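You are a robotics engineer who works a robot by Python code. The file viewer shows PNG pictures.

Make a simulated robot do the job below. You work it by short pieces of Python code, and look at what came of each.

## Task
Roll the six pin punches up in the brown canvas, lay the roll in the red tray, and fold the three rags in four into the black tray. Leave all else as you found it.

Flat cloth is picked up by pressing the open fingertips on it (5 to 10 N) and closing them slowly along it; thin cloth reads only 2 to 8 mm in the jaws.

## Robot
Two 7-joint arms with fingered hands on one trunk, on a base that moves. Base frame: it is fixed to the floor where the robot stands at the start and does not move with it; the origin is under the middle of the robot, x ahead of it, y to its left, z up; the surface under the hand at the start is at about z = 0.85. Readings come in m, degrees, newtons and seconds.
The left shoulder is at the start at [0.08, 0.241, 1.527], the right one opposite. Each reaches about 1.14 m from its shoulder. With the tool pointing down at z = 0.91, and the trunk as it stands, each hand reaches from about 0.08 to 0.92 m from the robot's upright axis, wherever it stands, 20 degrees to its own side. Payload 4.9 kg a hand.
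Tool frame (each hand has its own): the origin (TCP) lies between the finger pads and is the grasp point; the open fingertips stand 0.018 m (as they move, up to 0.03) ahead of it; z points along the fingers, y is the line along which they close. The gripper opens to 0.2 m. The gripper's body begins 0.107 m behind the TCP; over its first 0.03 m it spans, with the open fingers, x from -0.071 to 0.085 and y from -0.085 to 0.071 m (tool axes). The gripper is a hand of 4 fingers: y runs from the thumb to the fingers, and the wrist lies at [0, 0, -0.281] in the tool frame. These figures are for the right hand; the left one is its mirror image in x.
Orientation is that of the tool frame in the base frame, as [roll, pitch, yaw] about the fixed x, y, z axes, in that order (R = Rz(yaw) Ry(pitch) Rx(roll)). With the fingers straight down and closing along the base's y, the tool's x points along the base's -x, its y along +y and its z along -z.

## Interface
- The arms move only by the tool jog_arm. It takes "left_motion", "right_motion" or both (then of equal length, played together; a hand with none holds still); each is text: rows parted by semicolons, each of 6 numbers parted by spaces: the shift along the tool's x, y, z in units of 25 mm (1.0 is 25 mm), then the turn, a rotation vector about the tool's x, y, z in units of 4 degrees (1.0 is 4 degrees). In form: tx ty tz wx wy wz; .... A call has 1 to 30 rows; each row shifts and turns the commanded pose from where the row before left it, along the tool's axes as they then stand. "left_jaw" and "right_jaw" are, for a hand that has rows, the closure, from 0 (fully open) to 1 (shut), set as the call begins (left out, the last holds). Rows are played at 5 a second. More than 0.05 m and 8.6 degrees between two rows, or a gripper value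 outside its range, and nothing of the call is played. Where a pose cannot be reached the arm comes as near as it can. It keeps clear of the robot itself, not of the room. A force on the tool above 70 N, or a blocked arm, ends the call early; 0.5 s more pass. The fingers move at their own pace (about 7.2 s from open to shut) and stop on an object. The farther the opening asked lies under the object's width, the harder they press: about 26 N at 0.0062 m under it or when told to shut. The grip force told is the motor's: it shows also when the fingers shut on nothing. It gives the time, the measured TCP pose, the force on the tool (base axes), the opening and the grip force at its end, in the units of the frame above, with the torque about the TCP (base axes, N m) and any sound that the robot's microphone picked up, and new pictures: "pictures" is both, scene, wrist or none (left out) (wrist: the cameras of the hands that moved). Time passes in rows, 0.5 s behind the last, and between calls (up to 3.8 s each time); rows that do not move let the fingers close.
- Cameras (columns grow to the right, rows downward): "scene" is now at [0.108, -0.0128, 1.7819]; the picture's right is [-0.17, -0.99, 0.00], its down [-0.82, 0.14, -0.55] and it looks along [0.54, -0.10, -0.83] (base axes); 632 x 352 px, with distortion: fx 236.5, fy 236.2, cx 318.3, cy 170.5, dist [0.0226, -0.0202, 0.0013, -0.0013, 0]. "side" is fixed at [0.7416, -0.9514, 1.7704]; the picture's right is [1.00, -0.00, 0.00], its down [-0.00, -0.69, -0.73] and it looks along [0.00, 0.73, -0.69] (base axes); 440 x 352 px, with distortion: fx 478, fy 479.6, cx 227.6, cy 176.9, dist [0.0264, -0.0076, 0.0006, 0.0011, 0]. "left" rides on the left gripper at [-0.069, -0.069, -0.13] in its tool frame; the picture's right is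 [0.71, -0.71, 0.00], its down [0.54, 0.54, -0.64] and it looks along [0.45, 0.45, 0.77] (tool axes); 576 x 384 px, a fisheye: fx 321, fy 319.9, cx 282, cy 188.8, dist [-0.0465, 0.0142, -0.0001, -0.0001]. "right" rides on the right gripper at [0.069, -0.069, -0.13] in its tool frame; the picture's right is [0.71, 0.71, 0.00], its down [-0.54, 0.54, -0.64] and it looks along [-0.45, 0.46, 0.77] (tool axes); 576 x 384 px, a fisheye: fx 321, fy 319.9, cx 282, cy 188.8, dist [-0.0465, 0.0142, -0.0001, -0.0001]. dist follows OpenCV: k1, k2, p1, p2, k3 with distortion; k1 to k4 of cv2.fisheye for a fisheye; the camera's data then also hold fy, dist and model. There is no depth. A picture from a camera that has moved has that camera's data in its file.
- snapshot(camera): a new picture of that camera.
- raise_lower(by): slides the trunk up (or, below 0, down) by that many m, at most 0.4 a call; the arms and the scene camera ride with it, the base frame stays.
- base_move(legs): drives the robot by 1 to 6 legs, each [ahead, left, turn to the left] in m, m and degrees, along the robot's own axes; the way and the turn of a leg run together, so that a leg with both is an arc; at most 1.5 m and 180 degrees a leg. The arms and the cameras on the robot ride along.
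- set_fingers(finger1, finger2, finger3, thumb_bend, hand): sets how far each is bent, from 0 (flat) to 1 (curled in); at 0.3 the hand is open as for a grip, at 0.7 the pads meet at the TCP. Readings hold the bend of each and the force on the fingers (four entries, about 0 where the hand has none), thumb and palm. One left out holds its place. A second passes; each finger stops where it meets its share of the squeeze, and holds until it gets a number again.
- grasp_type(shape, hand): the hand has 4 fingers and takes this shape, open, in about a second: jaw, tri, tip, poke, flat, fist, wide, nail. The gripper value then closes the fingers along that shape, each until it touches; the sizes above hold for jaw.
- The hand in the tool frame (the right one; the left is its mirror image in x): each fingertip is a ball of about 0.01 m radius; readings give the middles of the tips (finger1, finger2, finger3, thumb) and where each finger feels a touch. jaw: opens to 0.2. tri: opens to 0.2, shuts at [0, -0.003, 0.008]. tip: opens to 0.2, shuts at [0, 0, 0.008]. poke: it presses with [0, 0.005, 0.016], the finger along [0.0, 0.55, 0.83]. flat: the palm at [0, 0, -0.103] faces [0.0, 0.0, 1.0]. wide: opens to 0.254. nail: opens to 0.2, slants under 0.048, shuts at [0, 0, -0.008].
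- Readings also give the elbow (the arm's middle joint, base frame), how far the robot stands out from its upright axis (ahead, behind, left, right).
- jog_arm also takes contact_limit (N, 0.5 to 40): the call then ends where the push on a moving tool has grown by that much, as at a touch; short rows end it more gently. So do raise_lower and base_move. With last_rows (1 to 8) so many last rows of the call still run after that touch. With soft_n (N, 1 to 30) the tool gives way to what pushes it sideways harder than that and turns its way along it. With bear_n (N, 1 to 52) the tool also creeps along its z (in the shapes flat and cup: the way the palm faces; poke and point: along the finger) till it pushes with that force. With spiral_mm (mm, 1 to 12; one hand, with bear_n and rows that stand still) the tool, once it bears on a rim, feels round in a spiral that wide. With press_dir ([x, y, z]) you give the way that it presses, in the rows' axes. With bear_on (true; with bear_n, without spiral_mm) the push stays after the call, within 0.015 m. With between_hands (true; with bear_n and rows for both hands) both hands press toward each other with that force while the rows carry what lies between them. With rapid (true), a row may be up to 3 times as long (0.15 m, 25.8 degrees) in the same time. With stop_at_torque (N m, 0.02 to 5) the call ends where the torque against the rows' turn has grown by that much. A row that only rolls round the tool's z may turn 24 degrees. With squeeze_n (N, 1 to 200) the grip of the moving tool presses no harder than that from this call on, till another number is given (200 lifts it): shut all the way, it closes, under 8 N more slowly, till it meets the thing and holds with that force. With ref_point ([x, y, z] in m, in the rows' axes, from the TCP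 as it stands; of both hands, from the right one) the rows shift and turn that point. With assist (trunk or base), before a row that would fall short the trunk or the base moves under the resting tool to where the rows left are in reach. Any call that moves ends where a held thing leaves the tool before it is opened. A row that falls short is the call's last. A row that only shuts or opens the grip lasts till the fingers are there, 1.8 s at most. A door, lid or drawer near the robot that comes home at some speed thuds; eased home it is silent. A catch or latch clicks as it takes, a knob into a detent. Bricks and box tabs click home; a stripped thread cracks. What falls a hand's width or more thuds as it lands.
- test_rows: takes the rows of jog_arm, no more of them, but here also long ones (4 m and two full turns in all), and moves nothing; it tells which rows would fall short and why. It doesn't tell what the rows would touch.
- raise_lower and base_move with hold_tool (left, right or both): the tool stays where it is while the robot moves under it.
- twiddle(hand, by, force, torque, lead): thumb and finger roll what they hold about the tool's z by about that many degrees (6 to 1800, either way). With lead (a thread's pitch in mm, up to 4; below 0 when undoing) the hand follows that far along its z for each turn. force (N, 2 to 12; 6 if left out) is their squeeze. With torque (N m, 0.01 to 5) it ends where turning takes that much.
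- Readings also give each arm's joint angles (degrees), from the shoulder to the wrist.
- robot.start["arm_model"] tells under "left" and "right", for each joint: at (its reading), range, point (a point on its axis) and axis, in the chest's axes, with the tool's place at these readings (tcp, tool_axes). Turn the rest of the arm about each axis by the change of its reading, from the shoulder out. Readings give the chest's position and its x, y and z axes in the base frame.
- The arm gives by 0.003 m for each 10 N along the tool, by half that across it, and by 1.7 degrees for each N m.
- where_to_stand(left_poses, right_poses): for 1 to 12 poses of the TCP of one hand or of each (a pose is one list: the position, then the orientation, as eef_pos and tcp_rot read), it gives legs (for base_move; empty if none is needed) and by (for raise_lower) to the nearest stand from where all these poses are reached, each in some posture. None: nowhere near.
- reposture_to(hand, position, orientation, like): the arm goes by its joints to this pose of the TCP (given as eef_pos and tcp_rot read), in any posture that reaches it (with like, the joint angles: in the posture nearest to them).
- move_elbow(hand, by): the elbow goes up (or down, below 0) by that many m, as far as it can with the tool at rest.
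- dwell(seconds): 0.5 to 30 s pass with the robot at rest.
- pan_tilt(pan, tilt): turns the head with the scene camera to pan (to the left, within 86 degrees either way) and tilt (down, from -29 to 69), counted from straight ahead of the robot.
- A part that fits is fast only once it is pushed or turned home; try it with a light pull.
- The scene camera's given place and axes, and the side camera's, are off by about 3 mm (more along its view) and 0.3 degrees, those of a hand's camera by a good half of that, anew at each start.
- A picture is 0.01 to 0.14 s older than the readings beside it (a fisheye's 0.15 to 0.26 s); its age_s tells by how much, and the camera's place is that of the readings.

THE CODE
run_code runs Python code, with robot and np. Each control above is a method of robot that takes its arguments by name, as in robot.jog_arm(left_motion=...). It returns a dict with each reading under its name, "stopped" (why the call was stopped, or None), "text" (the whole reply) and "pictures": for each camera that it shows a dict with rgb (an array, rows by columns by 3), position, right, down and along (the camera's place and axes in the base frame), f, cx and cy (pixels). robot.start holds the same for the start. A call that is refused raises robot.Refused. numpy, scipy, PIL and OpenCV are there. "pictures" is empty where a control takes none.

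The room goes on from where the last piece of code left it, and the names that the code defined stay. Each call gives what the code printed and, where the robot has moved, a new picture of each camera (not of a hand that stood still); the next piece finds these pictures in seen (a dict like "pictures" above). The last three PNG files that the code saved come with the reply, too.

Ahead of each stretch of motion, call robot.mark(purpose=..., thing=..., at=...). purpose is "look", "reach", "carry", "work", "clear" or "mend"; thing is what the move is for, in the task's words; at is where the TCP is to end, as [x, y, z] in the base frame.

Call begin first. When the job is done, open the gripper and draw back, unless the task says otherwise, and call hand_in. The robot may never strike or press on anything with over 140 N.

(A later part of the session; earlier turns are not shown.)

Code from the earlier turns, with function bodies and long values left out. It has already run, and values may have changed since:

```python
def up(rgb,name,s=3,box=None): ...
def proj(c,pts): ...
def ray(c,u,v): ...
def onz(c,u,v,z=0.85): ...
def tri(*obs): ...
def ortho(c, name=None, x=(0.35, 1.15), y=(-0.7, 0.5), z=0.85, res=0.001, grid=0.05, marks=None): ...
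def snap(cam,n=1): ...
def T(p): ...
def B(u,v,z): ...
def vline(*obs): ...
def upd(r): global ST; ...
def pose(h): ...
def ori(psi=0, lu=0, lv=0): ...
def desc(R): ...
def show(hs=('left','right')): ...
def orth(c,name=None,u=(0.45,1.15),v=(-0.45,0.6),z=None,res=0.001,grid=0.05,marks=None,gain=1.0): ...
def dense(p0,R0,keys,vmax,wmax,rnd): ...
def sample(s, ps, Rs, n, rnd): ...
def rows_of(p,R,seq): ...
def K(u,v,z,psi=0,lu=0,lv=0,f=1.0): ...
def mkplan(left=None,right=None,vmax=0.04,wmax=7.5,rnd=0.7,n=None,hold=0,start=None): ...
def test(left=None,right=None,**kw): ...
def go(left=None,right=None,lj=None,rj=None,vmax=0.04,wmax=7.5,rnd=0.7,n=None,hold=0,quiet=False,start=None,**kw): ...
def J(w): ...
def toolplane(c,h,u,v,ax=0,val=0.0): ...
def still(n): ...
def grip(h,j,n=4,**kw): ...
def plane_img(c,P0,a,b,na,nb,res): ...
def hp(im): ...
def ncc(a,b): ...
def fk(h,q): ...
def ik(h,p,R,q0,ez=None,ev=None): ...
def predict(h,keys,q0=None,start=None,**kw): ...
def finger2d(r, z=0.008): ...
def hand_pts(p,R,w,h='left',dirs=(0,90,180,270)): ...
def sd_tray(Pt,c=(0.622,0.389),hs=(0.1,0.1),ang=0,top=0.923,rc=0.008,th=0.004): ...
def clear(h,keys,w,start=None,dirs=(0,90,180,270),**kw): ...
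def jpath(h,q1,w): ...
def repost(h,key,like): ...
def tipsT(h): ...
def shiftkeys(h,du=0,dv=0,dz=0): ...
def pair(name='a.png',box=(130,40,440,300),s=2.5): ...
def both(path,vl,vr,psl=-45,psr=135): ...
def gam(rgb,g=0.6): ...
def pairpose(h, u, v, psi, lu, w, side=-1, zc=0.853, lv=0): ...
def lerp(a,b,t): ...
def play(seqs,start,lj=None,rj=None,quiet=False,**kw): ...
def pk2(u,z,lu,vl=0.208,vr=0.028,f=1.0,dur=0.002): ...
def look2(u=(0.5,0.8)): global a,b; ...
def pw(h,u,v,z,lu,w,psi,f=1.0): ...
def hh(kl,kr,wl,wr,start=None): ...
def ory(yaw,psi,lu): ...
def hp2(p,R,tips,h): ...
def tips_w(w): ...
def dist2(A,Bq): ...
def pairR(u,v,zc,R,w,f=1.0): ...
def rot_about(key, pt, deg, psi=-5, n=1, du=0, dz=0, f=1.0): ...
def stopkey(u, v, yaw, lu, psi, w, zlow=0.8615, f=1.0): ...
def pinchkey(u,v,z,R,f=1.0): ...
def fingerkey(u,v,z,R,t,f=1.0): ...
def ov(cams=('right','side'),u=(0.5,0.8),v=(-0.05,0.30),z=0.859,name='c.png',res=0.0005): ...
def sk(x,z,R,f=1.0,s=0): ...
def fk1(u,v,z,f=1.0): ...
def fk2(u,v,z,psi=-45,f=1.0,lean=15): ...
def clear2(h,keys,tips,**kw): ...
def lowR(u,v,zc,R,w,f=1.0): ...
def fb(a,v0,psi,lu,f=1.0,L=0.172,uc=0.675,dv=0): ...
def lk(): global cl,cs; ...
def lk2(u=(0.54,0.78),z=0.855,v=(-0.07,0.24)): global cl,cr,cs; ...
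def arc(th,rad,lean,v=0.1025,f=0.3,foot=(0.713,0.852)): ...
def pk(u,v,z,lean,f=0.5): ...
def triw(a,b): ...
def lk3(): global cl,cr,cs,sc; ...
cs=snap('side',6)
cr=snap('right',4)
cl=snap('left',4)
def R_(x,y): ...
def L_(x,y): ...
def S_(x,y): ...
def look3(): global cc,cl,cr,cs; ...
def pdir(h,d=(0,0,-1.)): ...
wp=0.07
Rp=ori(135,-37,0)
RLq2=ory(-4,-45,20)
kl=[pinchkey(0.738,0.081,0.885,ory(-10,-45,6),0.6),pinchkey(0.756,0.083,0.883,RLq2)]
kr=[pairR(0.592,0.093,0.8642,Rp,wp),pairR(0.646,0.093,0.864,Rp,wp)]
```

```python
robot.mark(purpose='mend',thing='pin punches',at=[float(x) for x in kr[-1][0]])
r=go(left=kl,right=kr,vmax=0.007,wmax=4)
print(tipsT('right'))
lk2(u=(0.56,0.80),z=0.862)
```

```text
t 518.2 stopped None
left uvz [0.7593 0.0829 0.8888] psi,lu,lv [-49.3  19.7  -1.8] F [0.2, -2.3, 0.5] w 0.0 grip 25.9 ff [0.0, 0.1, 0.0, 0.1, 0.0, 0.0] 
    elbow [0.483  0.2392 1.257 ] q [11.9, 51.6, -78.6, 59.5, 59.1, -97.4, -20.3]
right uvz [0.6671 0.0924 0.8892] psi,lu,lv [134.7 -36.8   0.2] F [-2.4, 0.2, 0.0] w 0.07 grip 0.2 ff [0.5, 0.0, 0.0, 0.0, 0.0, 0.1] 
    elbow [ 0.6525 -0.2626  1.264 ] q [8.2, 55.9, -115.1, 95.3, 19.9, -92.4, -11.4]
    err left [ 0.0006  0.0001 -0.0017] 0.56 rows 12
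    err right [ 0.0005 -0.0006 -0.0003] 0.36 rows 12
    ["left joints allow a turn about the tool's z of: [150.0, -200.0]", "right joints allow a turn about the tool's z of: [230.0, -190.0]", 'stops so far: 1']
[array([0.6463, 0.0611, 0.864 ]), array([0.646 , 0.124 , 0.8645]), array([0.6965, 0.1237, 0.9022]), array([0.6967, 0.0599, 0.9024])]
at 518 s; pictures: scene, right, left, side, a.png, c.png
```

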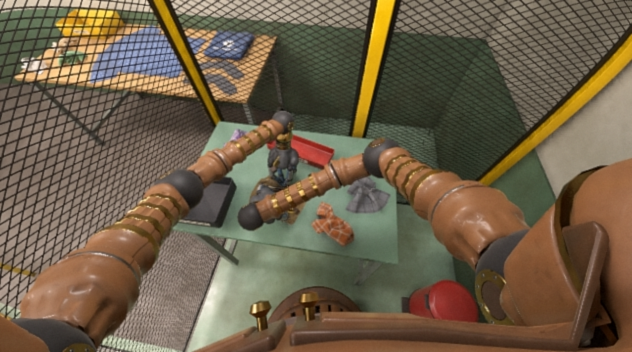

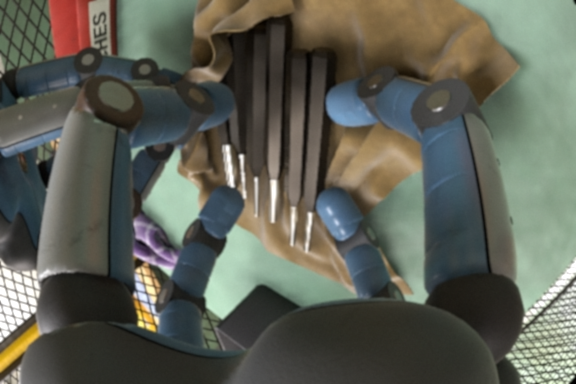

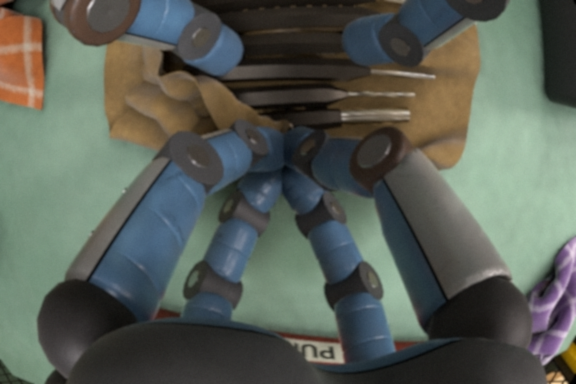

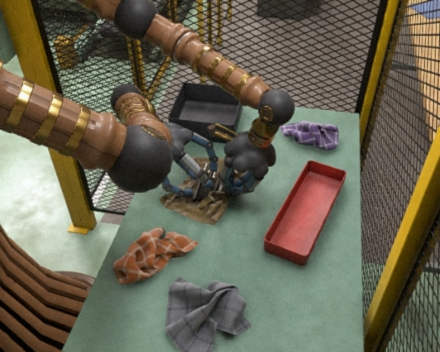

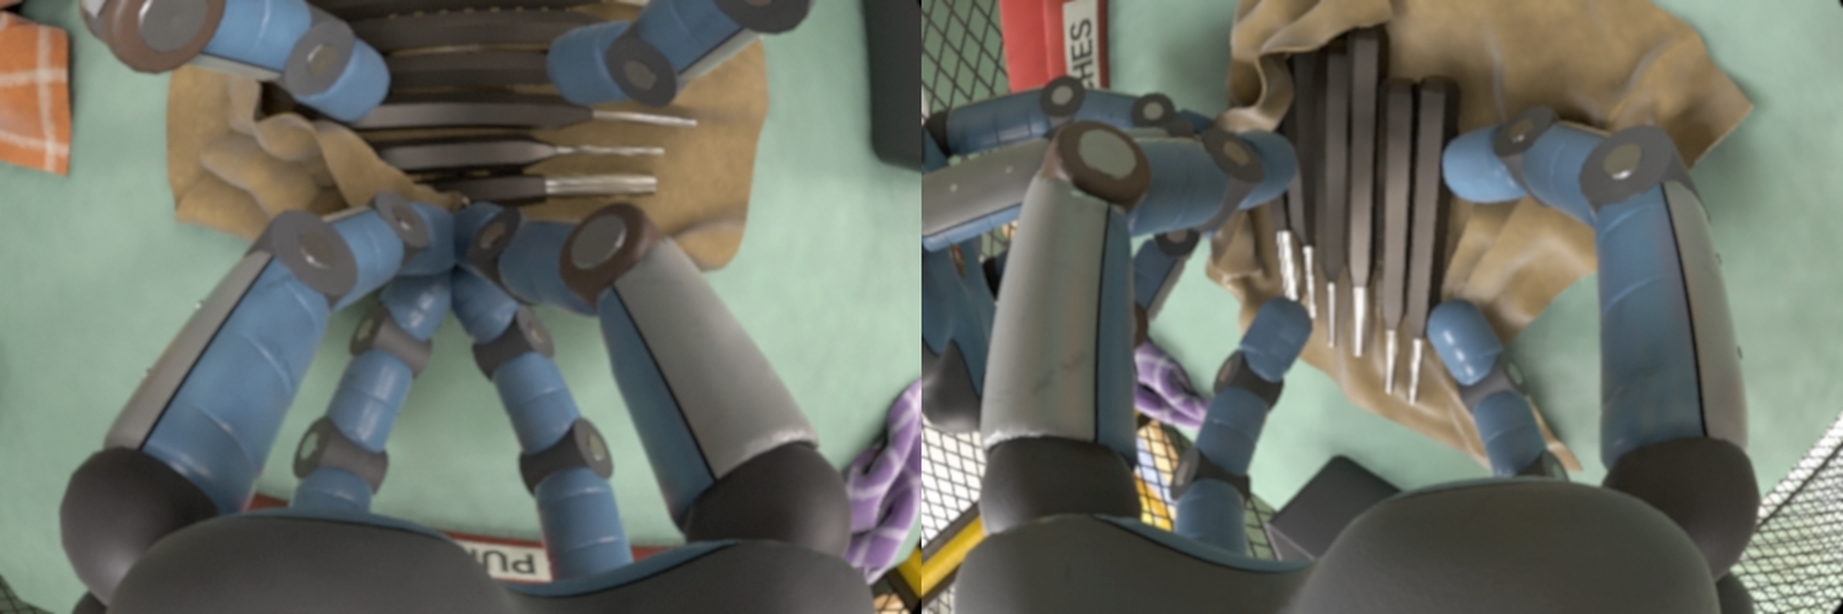

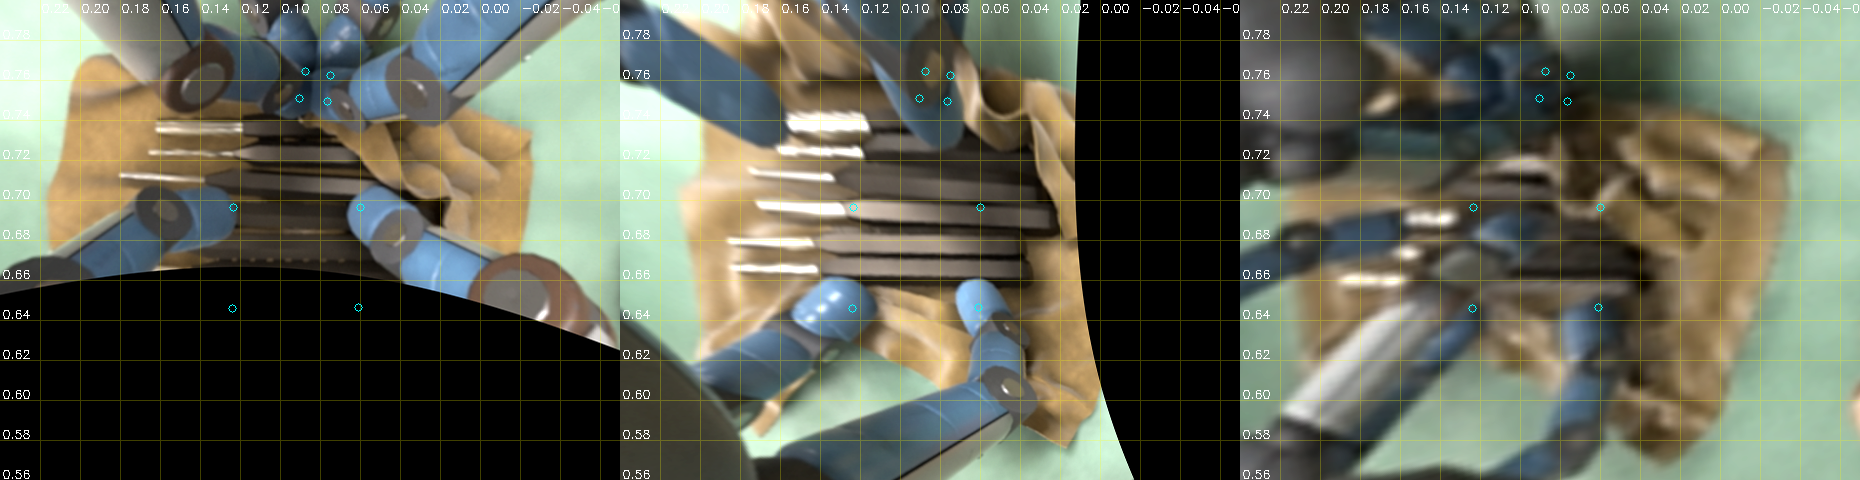

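```python
wp2=0.04;Rp2=ori(135,-38,0)
kr=[pairR(0.6455,0.092,0.8655,Rp2,wp2)]
RLs=ory(-2,-45,25)
kl=[pinchkey(0.757,0.083,0.893,ory(-2,-45,23),0.6),pinchkey(0.748,0.083,0.904,RLs,0.6),pinchkey(0.735,0.083,0.910,RLs,0.6),pinchkey(0.720,0.083,0.913,RLs,0.6)]
pl=mkplan(kl,kr,vmax=0.006)
st4={'right':kr[0][:2],'left':pose('left')}
hh(kl,None,0.003,wp2,start=st4);predict('left',kl);clear('right',kr,wp2)
```

```text
hand-hand mm [35. 36. 28. 18. 13.]
left pred elbow v range 0.2304 0.254 end [0.4745 0.254  1.2546] q [  14.   51.  -78.   64.   62. -105.  -16.] maxerr 0.0
right clearance mm black,red,table,lfence,bfence [134.8 196.1   4.  410.8 431.3] at rows [0 0 1 0 0]
at 518 s; pictures: none, as the robot has not moved
```

```python
robot.mark(purpose='work',thing='pin punches',at=[float(x) for x in kl[2][0]])
r=go(left=kl[:3],right=kr,rj=J(wp2),vmax=0.006,wmax=4)
print(tipsT('right'))
lk2(u=(0.56,0.80),z=0.862)
```

```text
t 521.2 stopped None
left uvz [0.738  0.0834 0.9172] psi,lu,lv [-46.9  25.2  -1. ] F [-0.2, -1.0, -0.7] w 0.0 grip 26.3 ff [0.0, 0.1, 0.0, 0.0, 0.0, 0.1] 
    elbow [0.4821 0.2441 1.259 ] q [12.6, 51.7, -76.9, 61.3, 61.8, -104.2, -17.3]
right uvz [0.6573 0.0921 0.8849] psi,lu,lv [ 1.354e+02 -3.830e+01  1.000e-01] F [0.0, -0.6, 0.1] w 0.0399 grip 0.1 ff [0.0, 0.0, 0.0, 0.0, 0.0, 0.0] 
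    elbow [ 0.6473 -0.2564  1.259 ] q [7.1, 55.2, -115.9, 95.1, 18.5, -93.6, -10.4]
    err left [-0.0004  0.0005 -0.0001] 0.26 rows 13
    err right [0.     0.0001 0.    ] 0.5 rows 13
    ["left joints allow a turn about the tool's z of: [150.0, -200.0]", "right joints allow a turn about the tool's z of: [230.0, -190.0]", 'stops so far: 1']
[array([0.6451, 0.0714, 0.865 ]), array([0.6471, 0.1127, 0.8659]), array([0.6784, 0.1128, 0.891 ]), array([0.6784, 0.07  , 0.8917])]
at 522 s; pictures: scene, right, left, side, a.png, c.png
```

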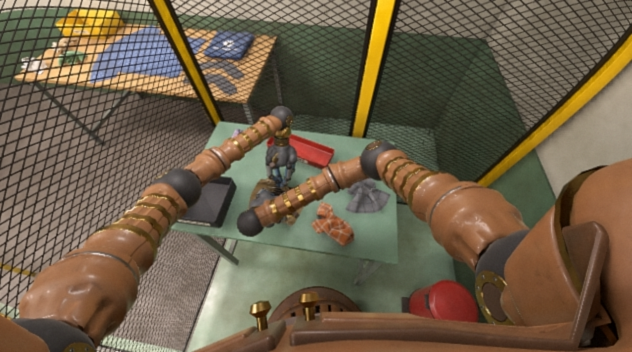

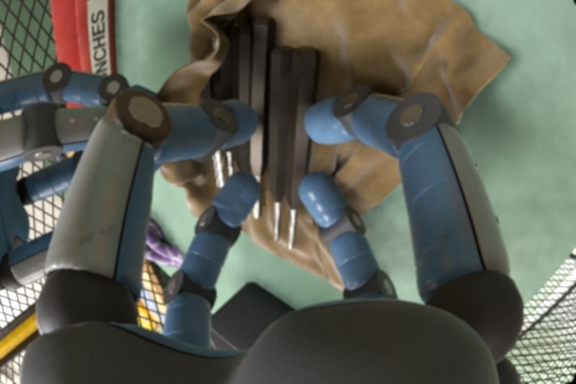

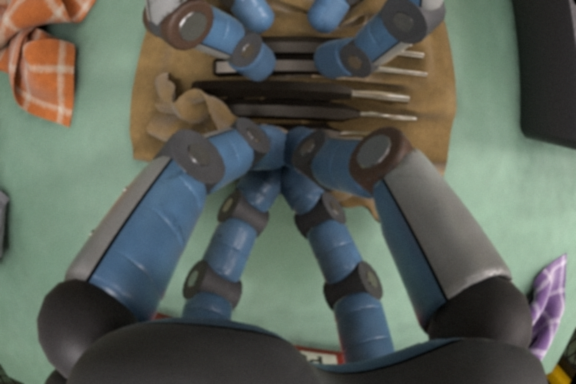

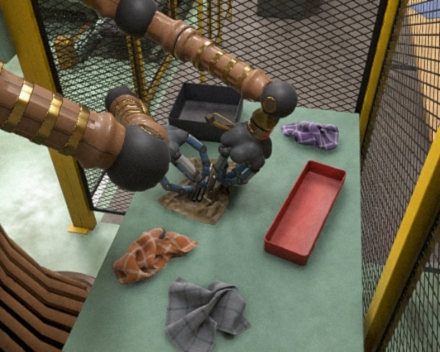

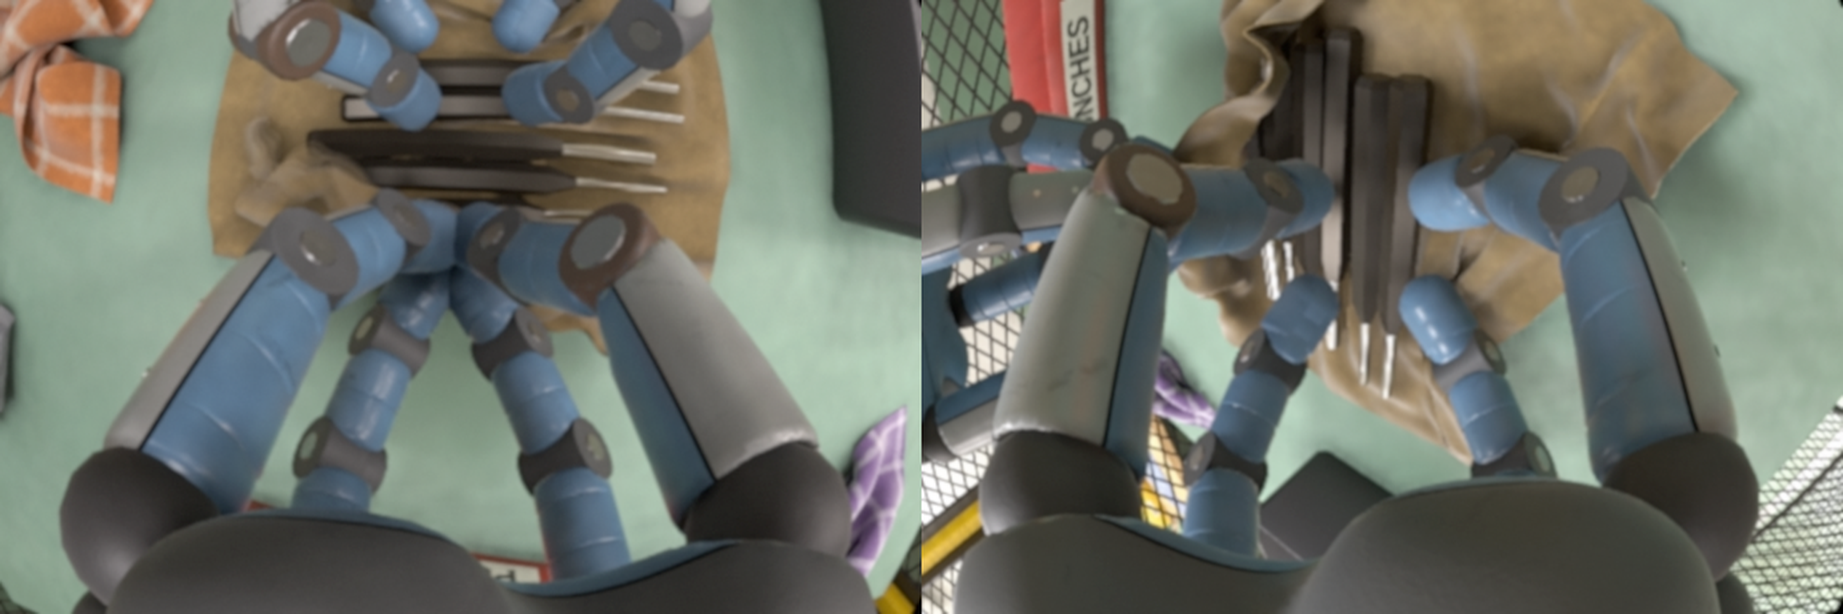

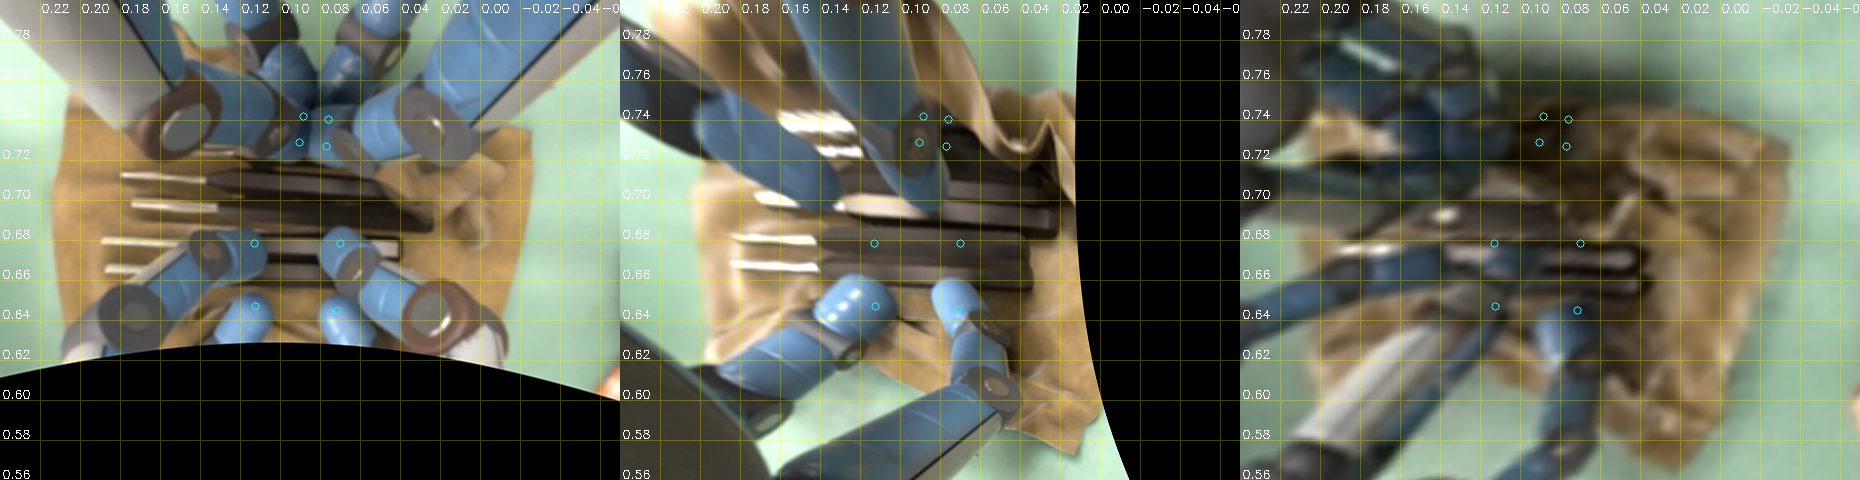

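```python
kl=[pinchkey(0.738,0.085,0.922,RLs,0.6),pinchkey(0.733,0.086,0.935,RLs,0.6)]
r=go(left=kl,vmax=0.006,wmax=4)
lk2(u=(0.56,0.80),z=0.862)
```

```text
t 525.0 stopped None
left uvz [0.7363 0.0855 0.9422] psi,lu,lv [-47.1  24.8  -0.8] F [0.7, -0.8, 0.0] w 0.0 grip 26.3 ff [0.0, 0.0, 0.0, 0.0, 0.0, 0.1] 
    elbow [0.4804 0.2591 1.265 ] q [14.8, 52.7, -77.6, 65.7, 63.3, -106.2, -15.3]
    err left [-0.0001 -0.0004 -0.0001] 0.26 rows 10
    ["left joints allow a turn about the tool's z of: [160.0, -190.0]", 'stops so far: 1']
at 525 s; pictures: scene, left, side, a.png, c.png
```

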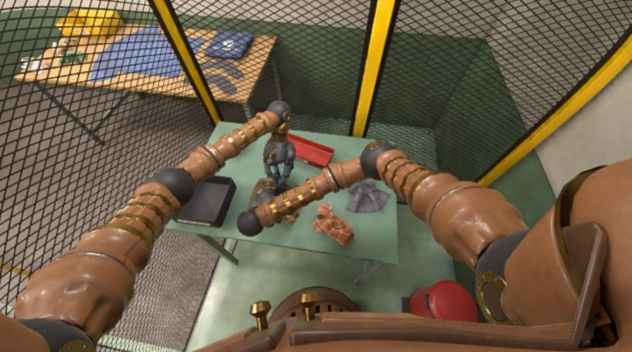

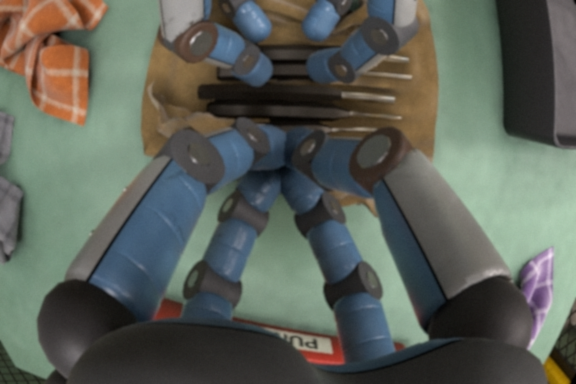

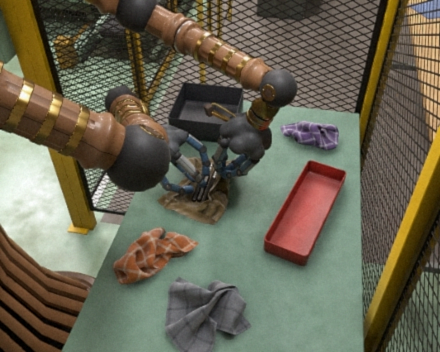

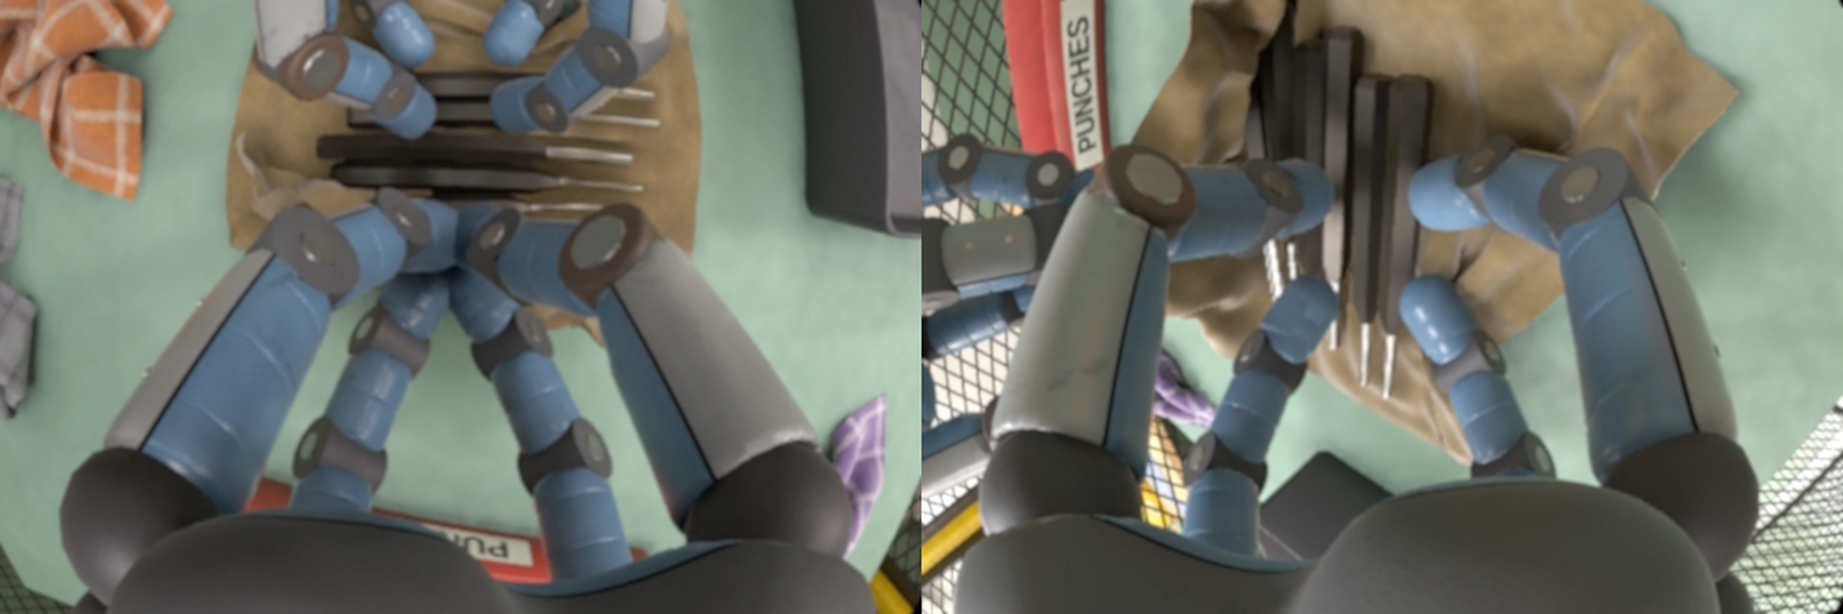

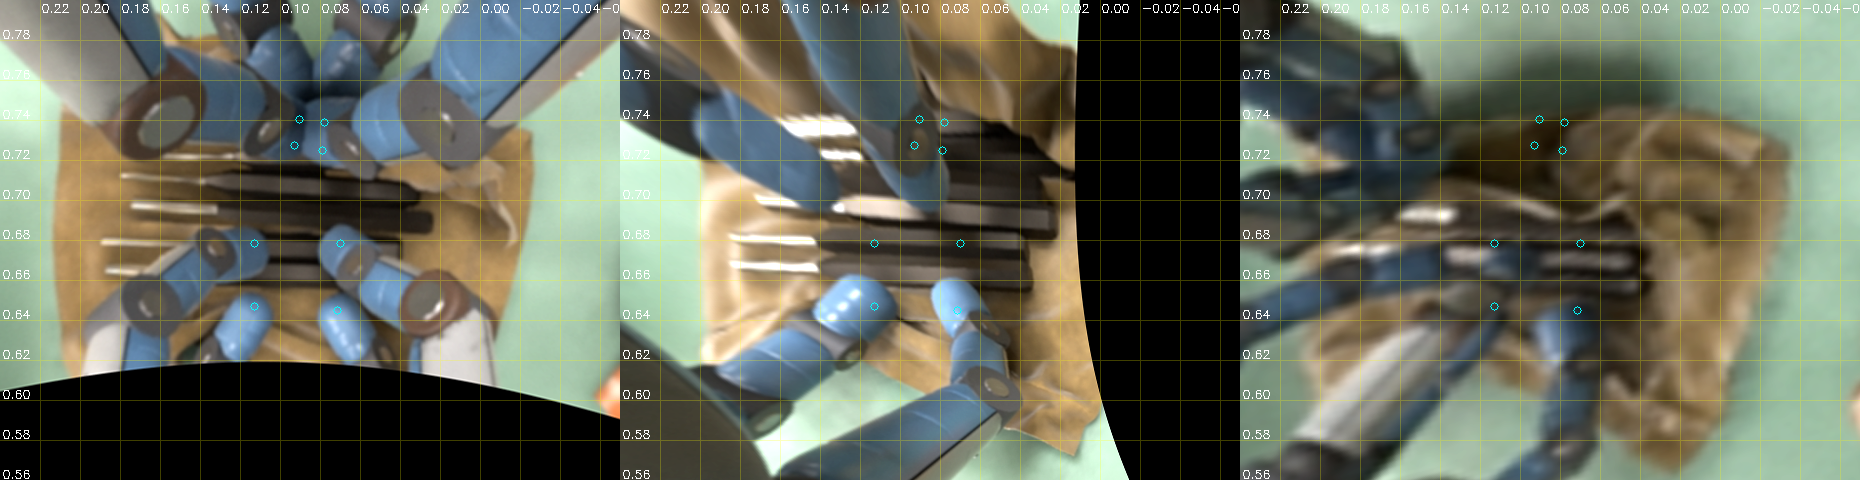

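```python
up(gam(cr['rgb'],0.7),'a.png',4,box=(200,0,520,310))
up(gam(cl['rgb'],0.7),'b.png',4,box=(130,0,450,160))
up(gam(cs['rgb'],0.8),'c.png',9,box=(140,140,280,235))
```

```text
at 525 s; pictures: a.png, b.png, c.png
```

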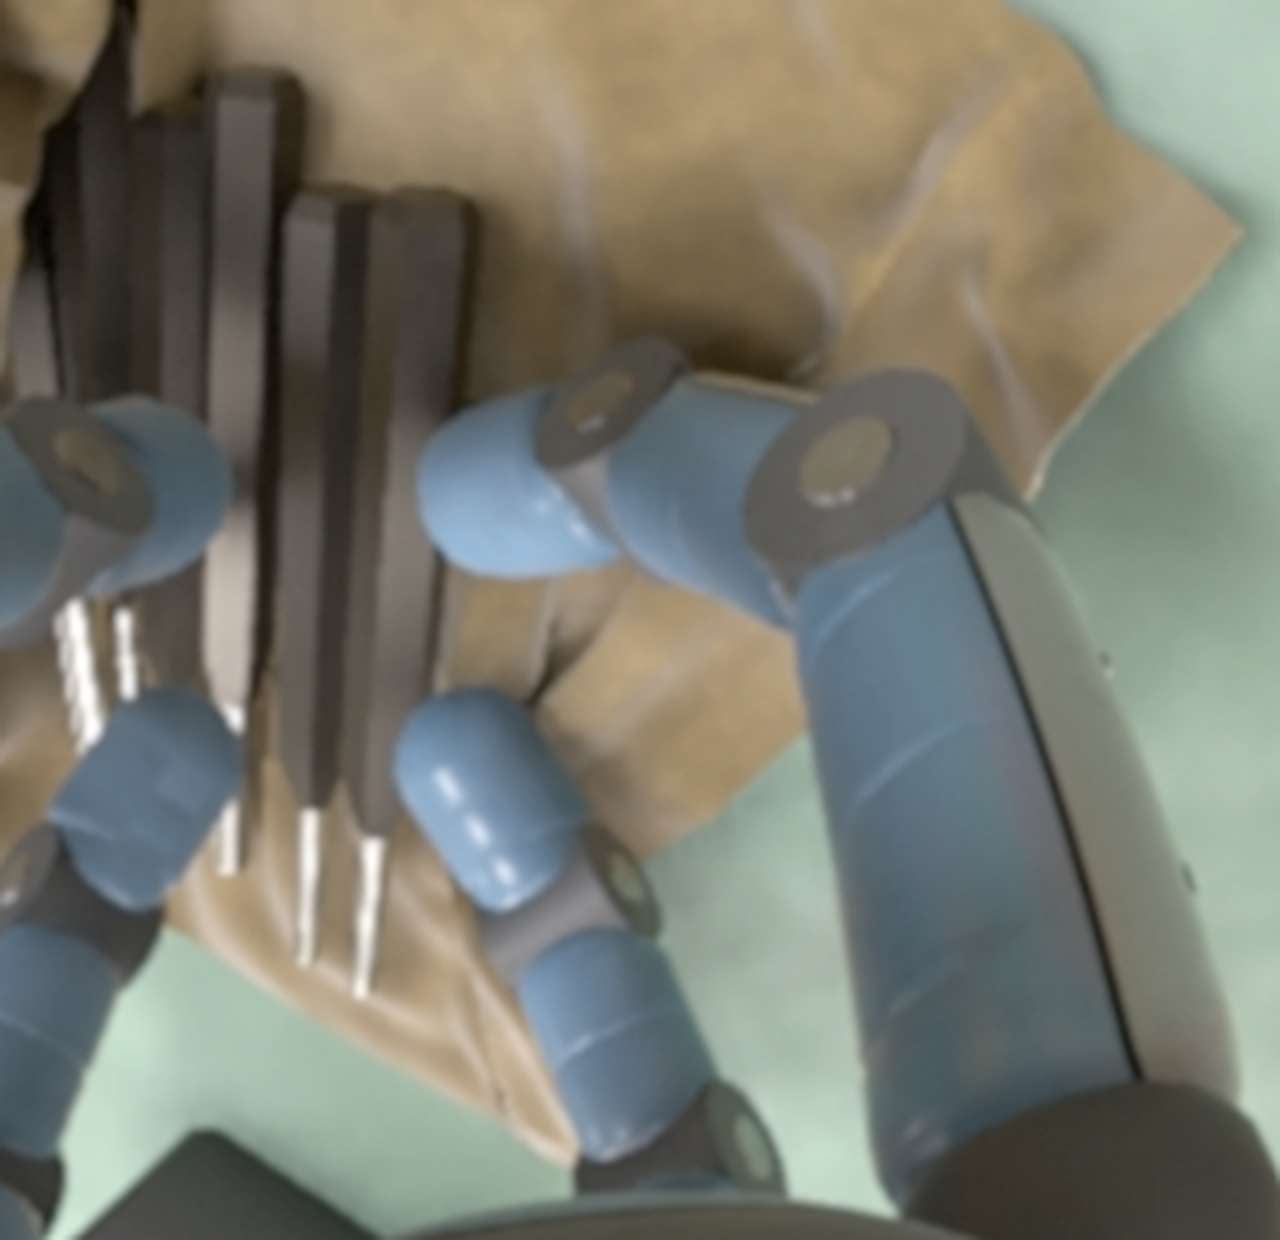

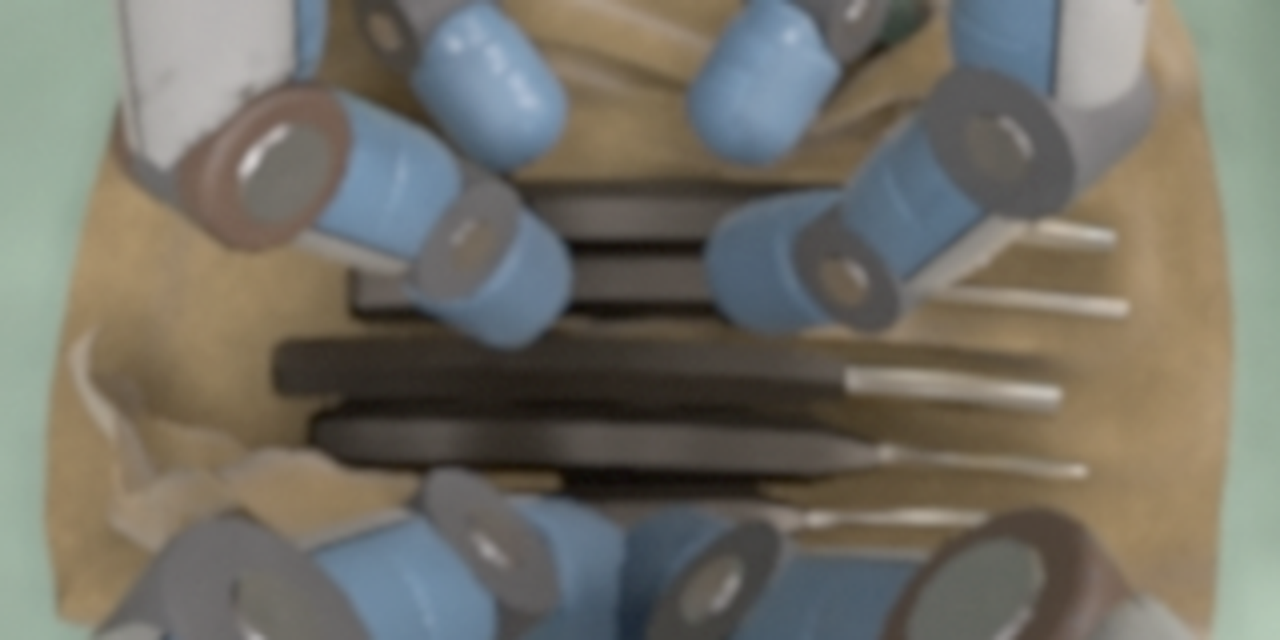

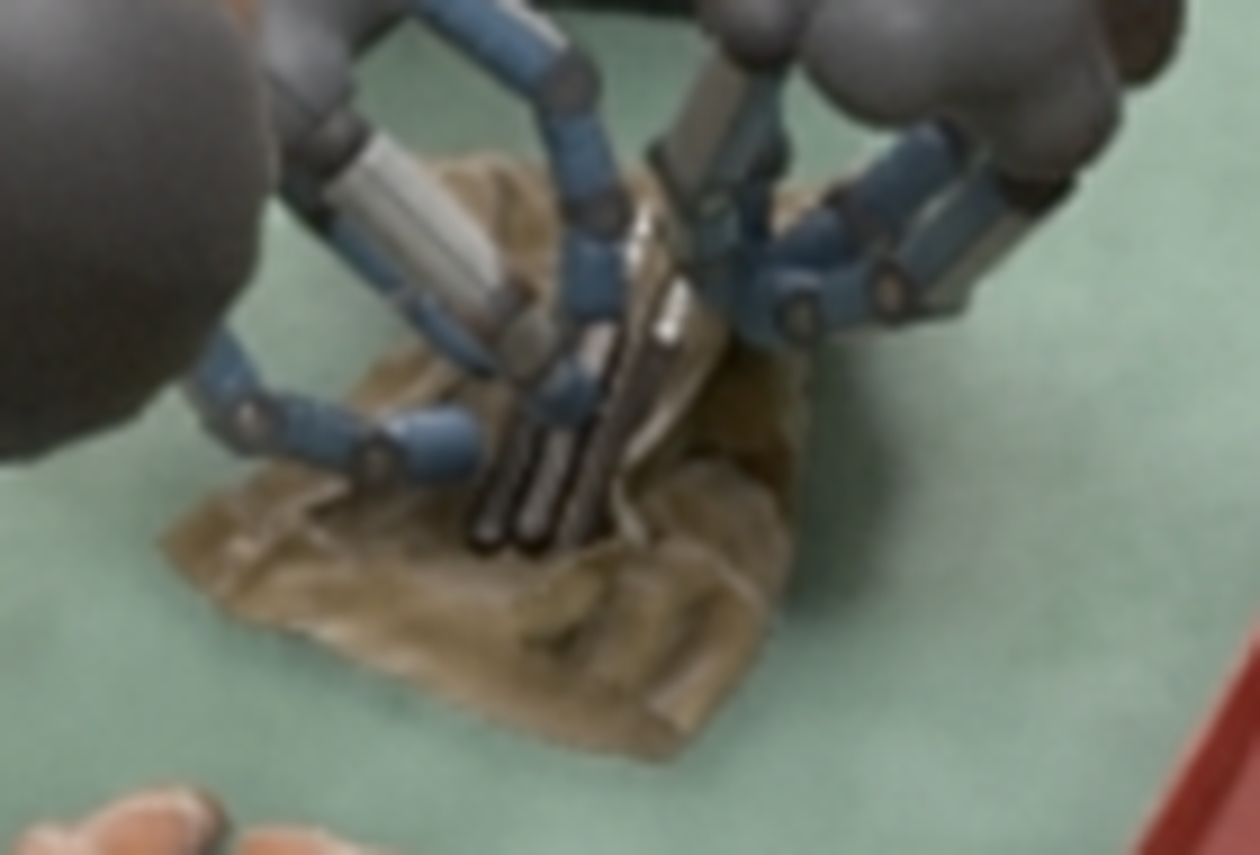

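```python
Rp2=ori(135,-33,0)
kr=[pairR(0.648,0.092,0.8665,Rp2,wp2,0.4),pairR(0.672,0.092,0.8655,Rp2,wp2)]
kl=[pinchkey(0.752,0.086,0.915,RLs),pinchkey(0.770,0.087,0.900,RLs)]
hh(kl,kr,0.003,wp2);clear('left',kl,0.003);predict('left',kl)
r=go(left=kl,right=kr,vmax=0.008,wmax=4)
print(tipsT('right'))
lk2(u=(0.56,0.80),z=0.862)
```

```text
hand-hand mm [33. 36. 38. 32. 27.]
left clearance mm black,red,table,lfence,bfence [157.6  63.6  35.1 419.  243.8] at rows [2 2 2 2 2]
left pred elbow v range 0.2072 0.2455 end [0.5156 0.2072 1.2843] q [  5.  56. -76.  46.  64. -99. -24.] maxerr 0.0
t 527.6 stopped None
left uvz [0.7741 0.0871 0.9076] psi,lu,lv [-47.   25.   -0.6] F [0.6, -1.6, 0.5] w 0.0 grip 26.4 ff [0.1, 0.0, 0.0, 0.0, 0.0, 0.0] 
    elbow [0.5112 0.2128 1.282 ] q [6.0, 55.0, -75.3, 48.5, 63.7, -100.1, -23.3]
right uvz [0.6853 0.0914 0.8841] psi,lu,lv [134.7 -33.1   0.3] F [-3.0, 0.9, -1.4] w 0.0399 grip 0.1 ff [0.5, 0.3, 0.0, 0.0, 0.0, 0.0] 
    elbow [ 0.6595 -0.2735  1.27  ] q [10.2, 56.7, -113.9, 93.9, 23.5, -88.4, -14.7]
    err left [0.0007 0.0002 0.0003] 0.26 rows 9
    err right [-0.0001 -0.0006  0.0003] 0.39 rows 9
    ["left joints allow a turn about the tool's z of: [150.0, -200.0]", "right joints allow a turn about the tool's z of: [240.0, -190.0]", 'stops so far: 1']
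[array([0.672 , 0.0709, 0.8658]), array([0.6719, 0.1135, 0.8663]), array([0.707 , 0.1119, 0.8883]), array([0.7067, 0.069 , 0.8888])]
at 528 s; pictures: scene, right, left, side, a.png, c.png
```

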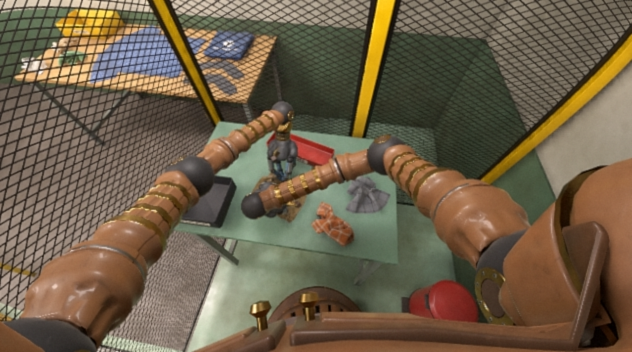

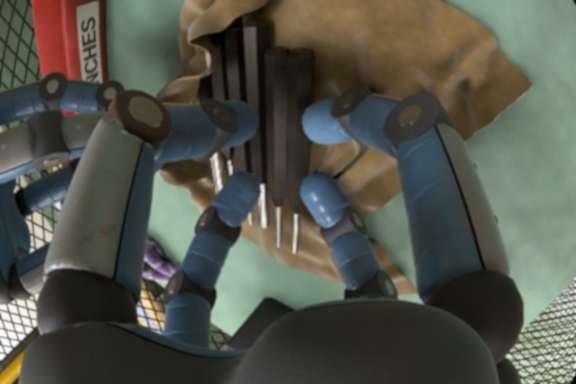

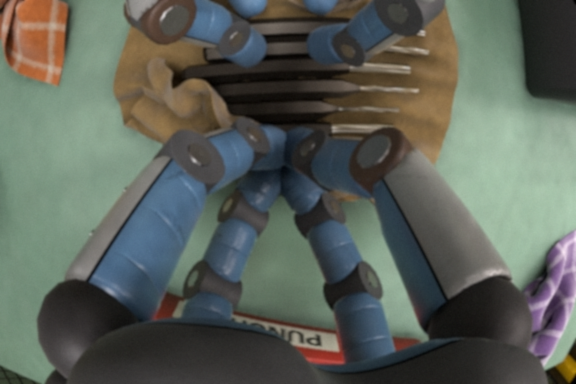

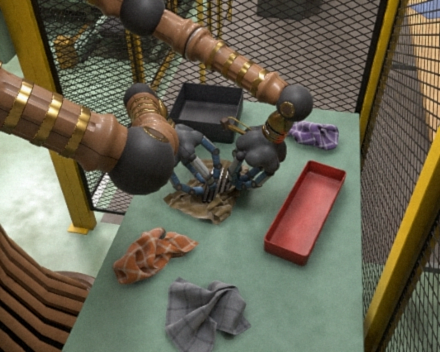

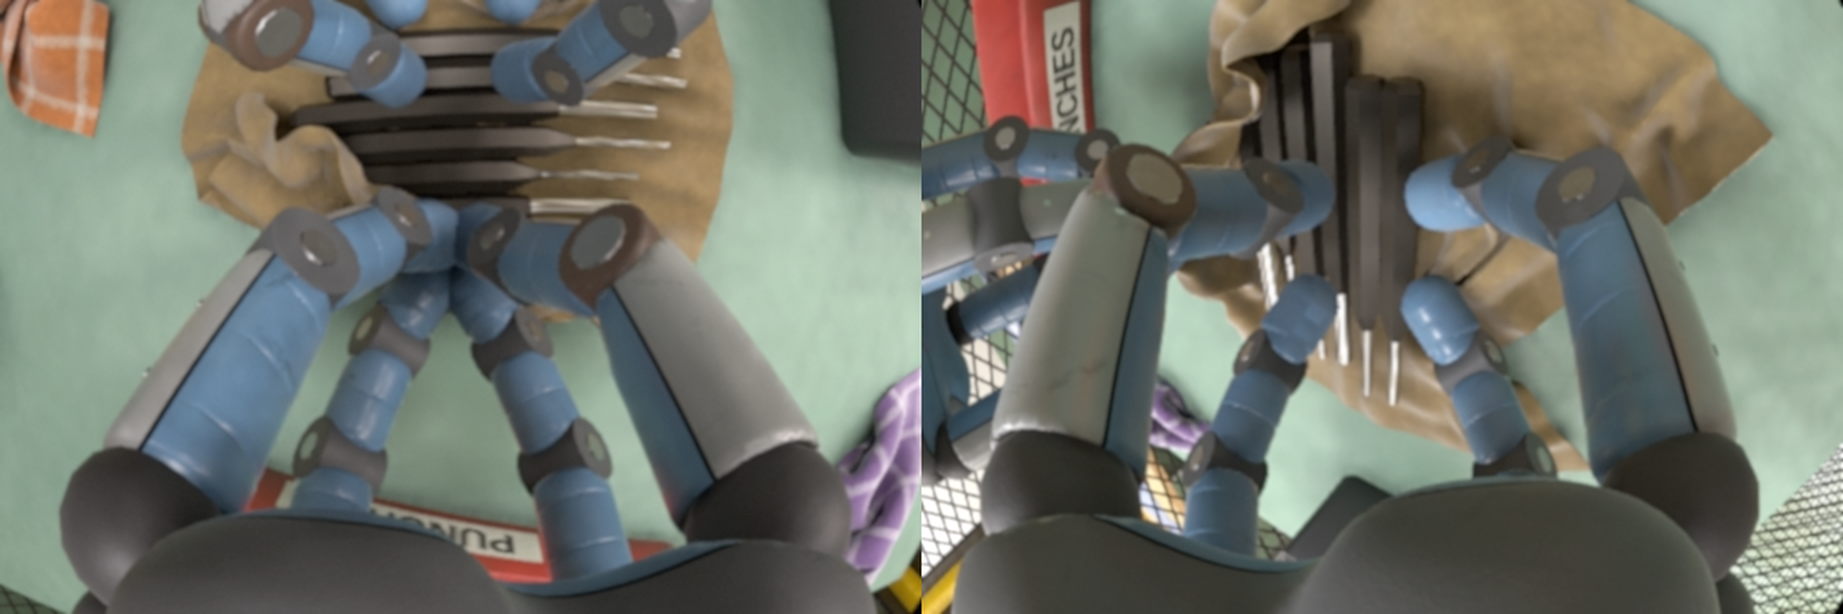

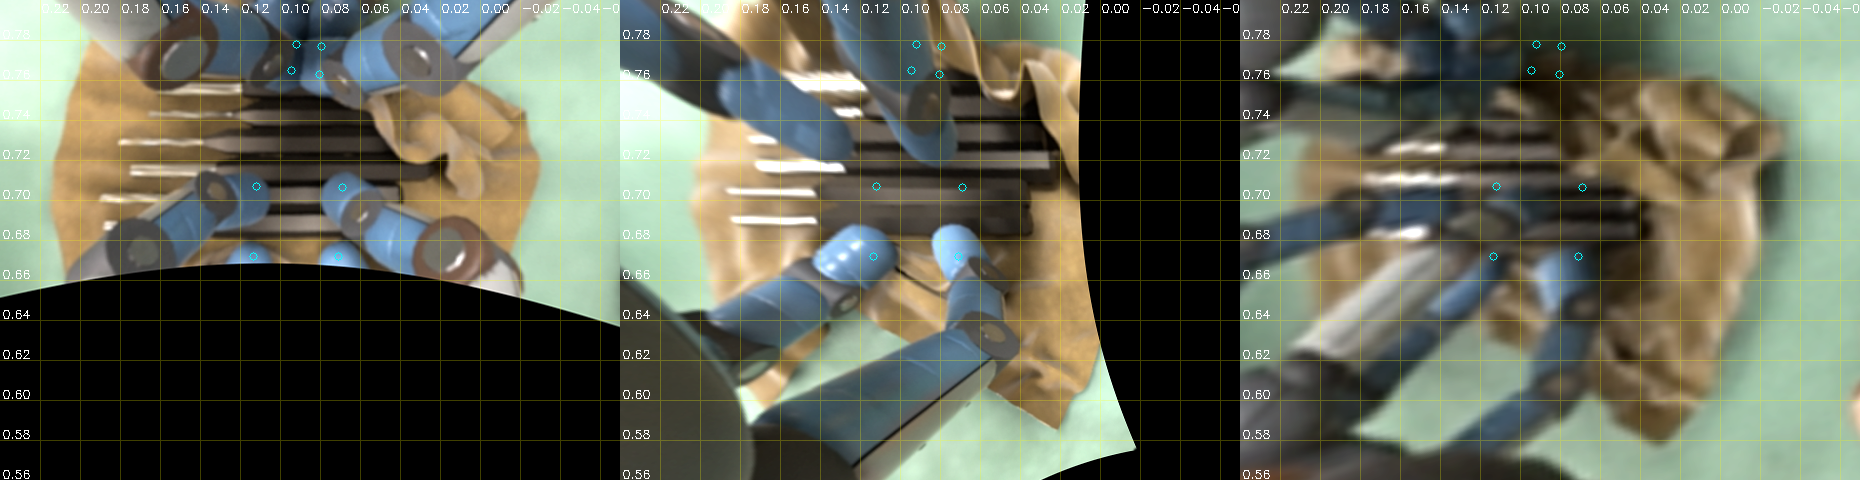

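```python
wp3=0.02;Rp3=ori(135,-43,0)
kr=[pairR(0.671,0.092,0.8665,Rp3,wp3)]
kl=[pinchkey(0.772,0.087,0.922,RLs),pinchkey(0.765,0.087,0.940,RLs,0.7),pinchkey(0.752,0.087,0.950,RLs,0.7)]
hh(kl,kr,0.003,0.03);clear('right',kr,wp3);predict('left',kl);predict('right',kr)
r=go(left=kl,right=kr,rj=J(wp3),vmax=0.006,wmax=4)
print(tipsT('right'))
lk2(u=(0.56,0.80),z=0.862)
```

```text
hand-hand mm [36. 43. 45. 45.]
right clearance mm black,red,table,lfence,bfence [139.2 183.3   5.  412.9 416.4] at rows [3 0 3 0 0]
left pred elbow v range 0.2122 0.2461 end [0.499  0.2461 1.2813] q [  11.   55.  -76.   60.   64. -106.  -18.] maxerr 0.0
right pred elbow v range -0.2689 -0.2494 end [ 0.6456 -0.2494  1.2597] q [   6.   55. -117.   92.   15.  -93.   -9.] maxerr 0.0
t 530.7 stopped None
left uvz [0.7547 0.0862 0.9569] psi,lu,lv [-47.   25.   -1.1] F [-0.1, -2.1, -1.4] w 0.0 grip 25.7 ff [0.1, 0.0, 0.0, 0.0, 0.1, 0.0] 
    elbow [0.4962 0.2508 1.28  ] q [12.4, 55.0, -76.4, 62.3, 64.3, -106.6, -16.4]
right uvz [0.6758 0.0915 0.8815] psi,lu,lv [135.1 -42.8  -0.3] F [-1.7, 0.2, -0.1] w 0.0191 grip 0.2 ff [0.0, 0.3, 0.0, 0.0, 0.1, 0.0] 
    elbow [ 0.6458 -0.2536  1.258 ] q [6.5, 55.3, -117.5, 93.2, 14.8, -93.8, -8.8]
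    err left [-0.0006 -0.0006 -0.0004] 0.24 rows 14
    err right [-0.0001 -0.0005 -0.0005] 0.4 rows 14
    ["left joints allow a turn about the tool's z of: [150.0, -190.0]", "right joints allow a turn about the tool's z of: [230.0, -190.0]", 'stops so far: 1']
[array([0.6715, 0.0774, 0.8665]), array([0.6707, 0.1063, 0.8665]), array([0.6915, 0.1059, 0.8853]), array([0.691 , 0.0782, 0.8835])]
at 531 s; pictures: scene, right, left, side, a.png, c.png
```

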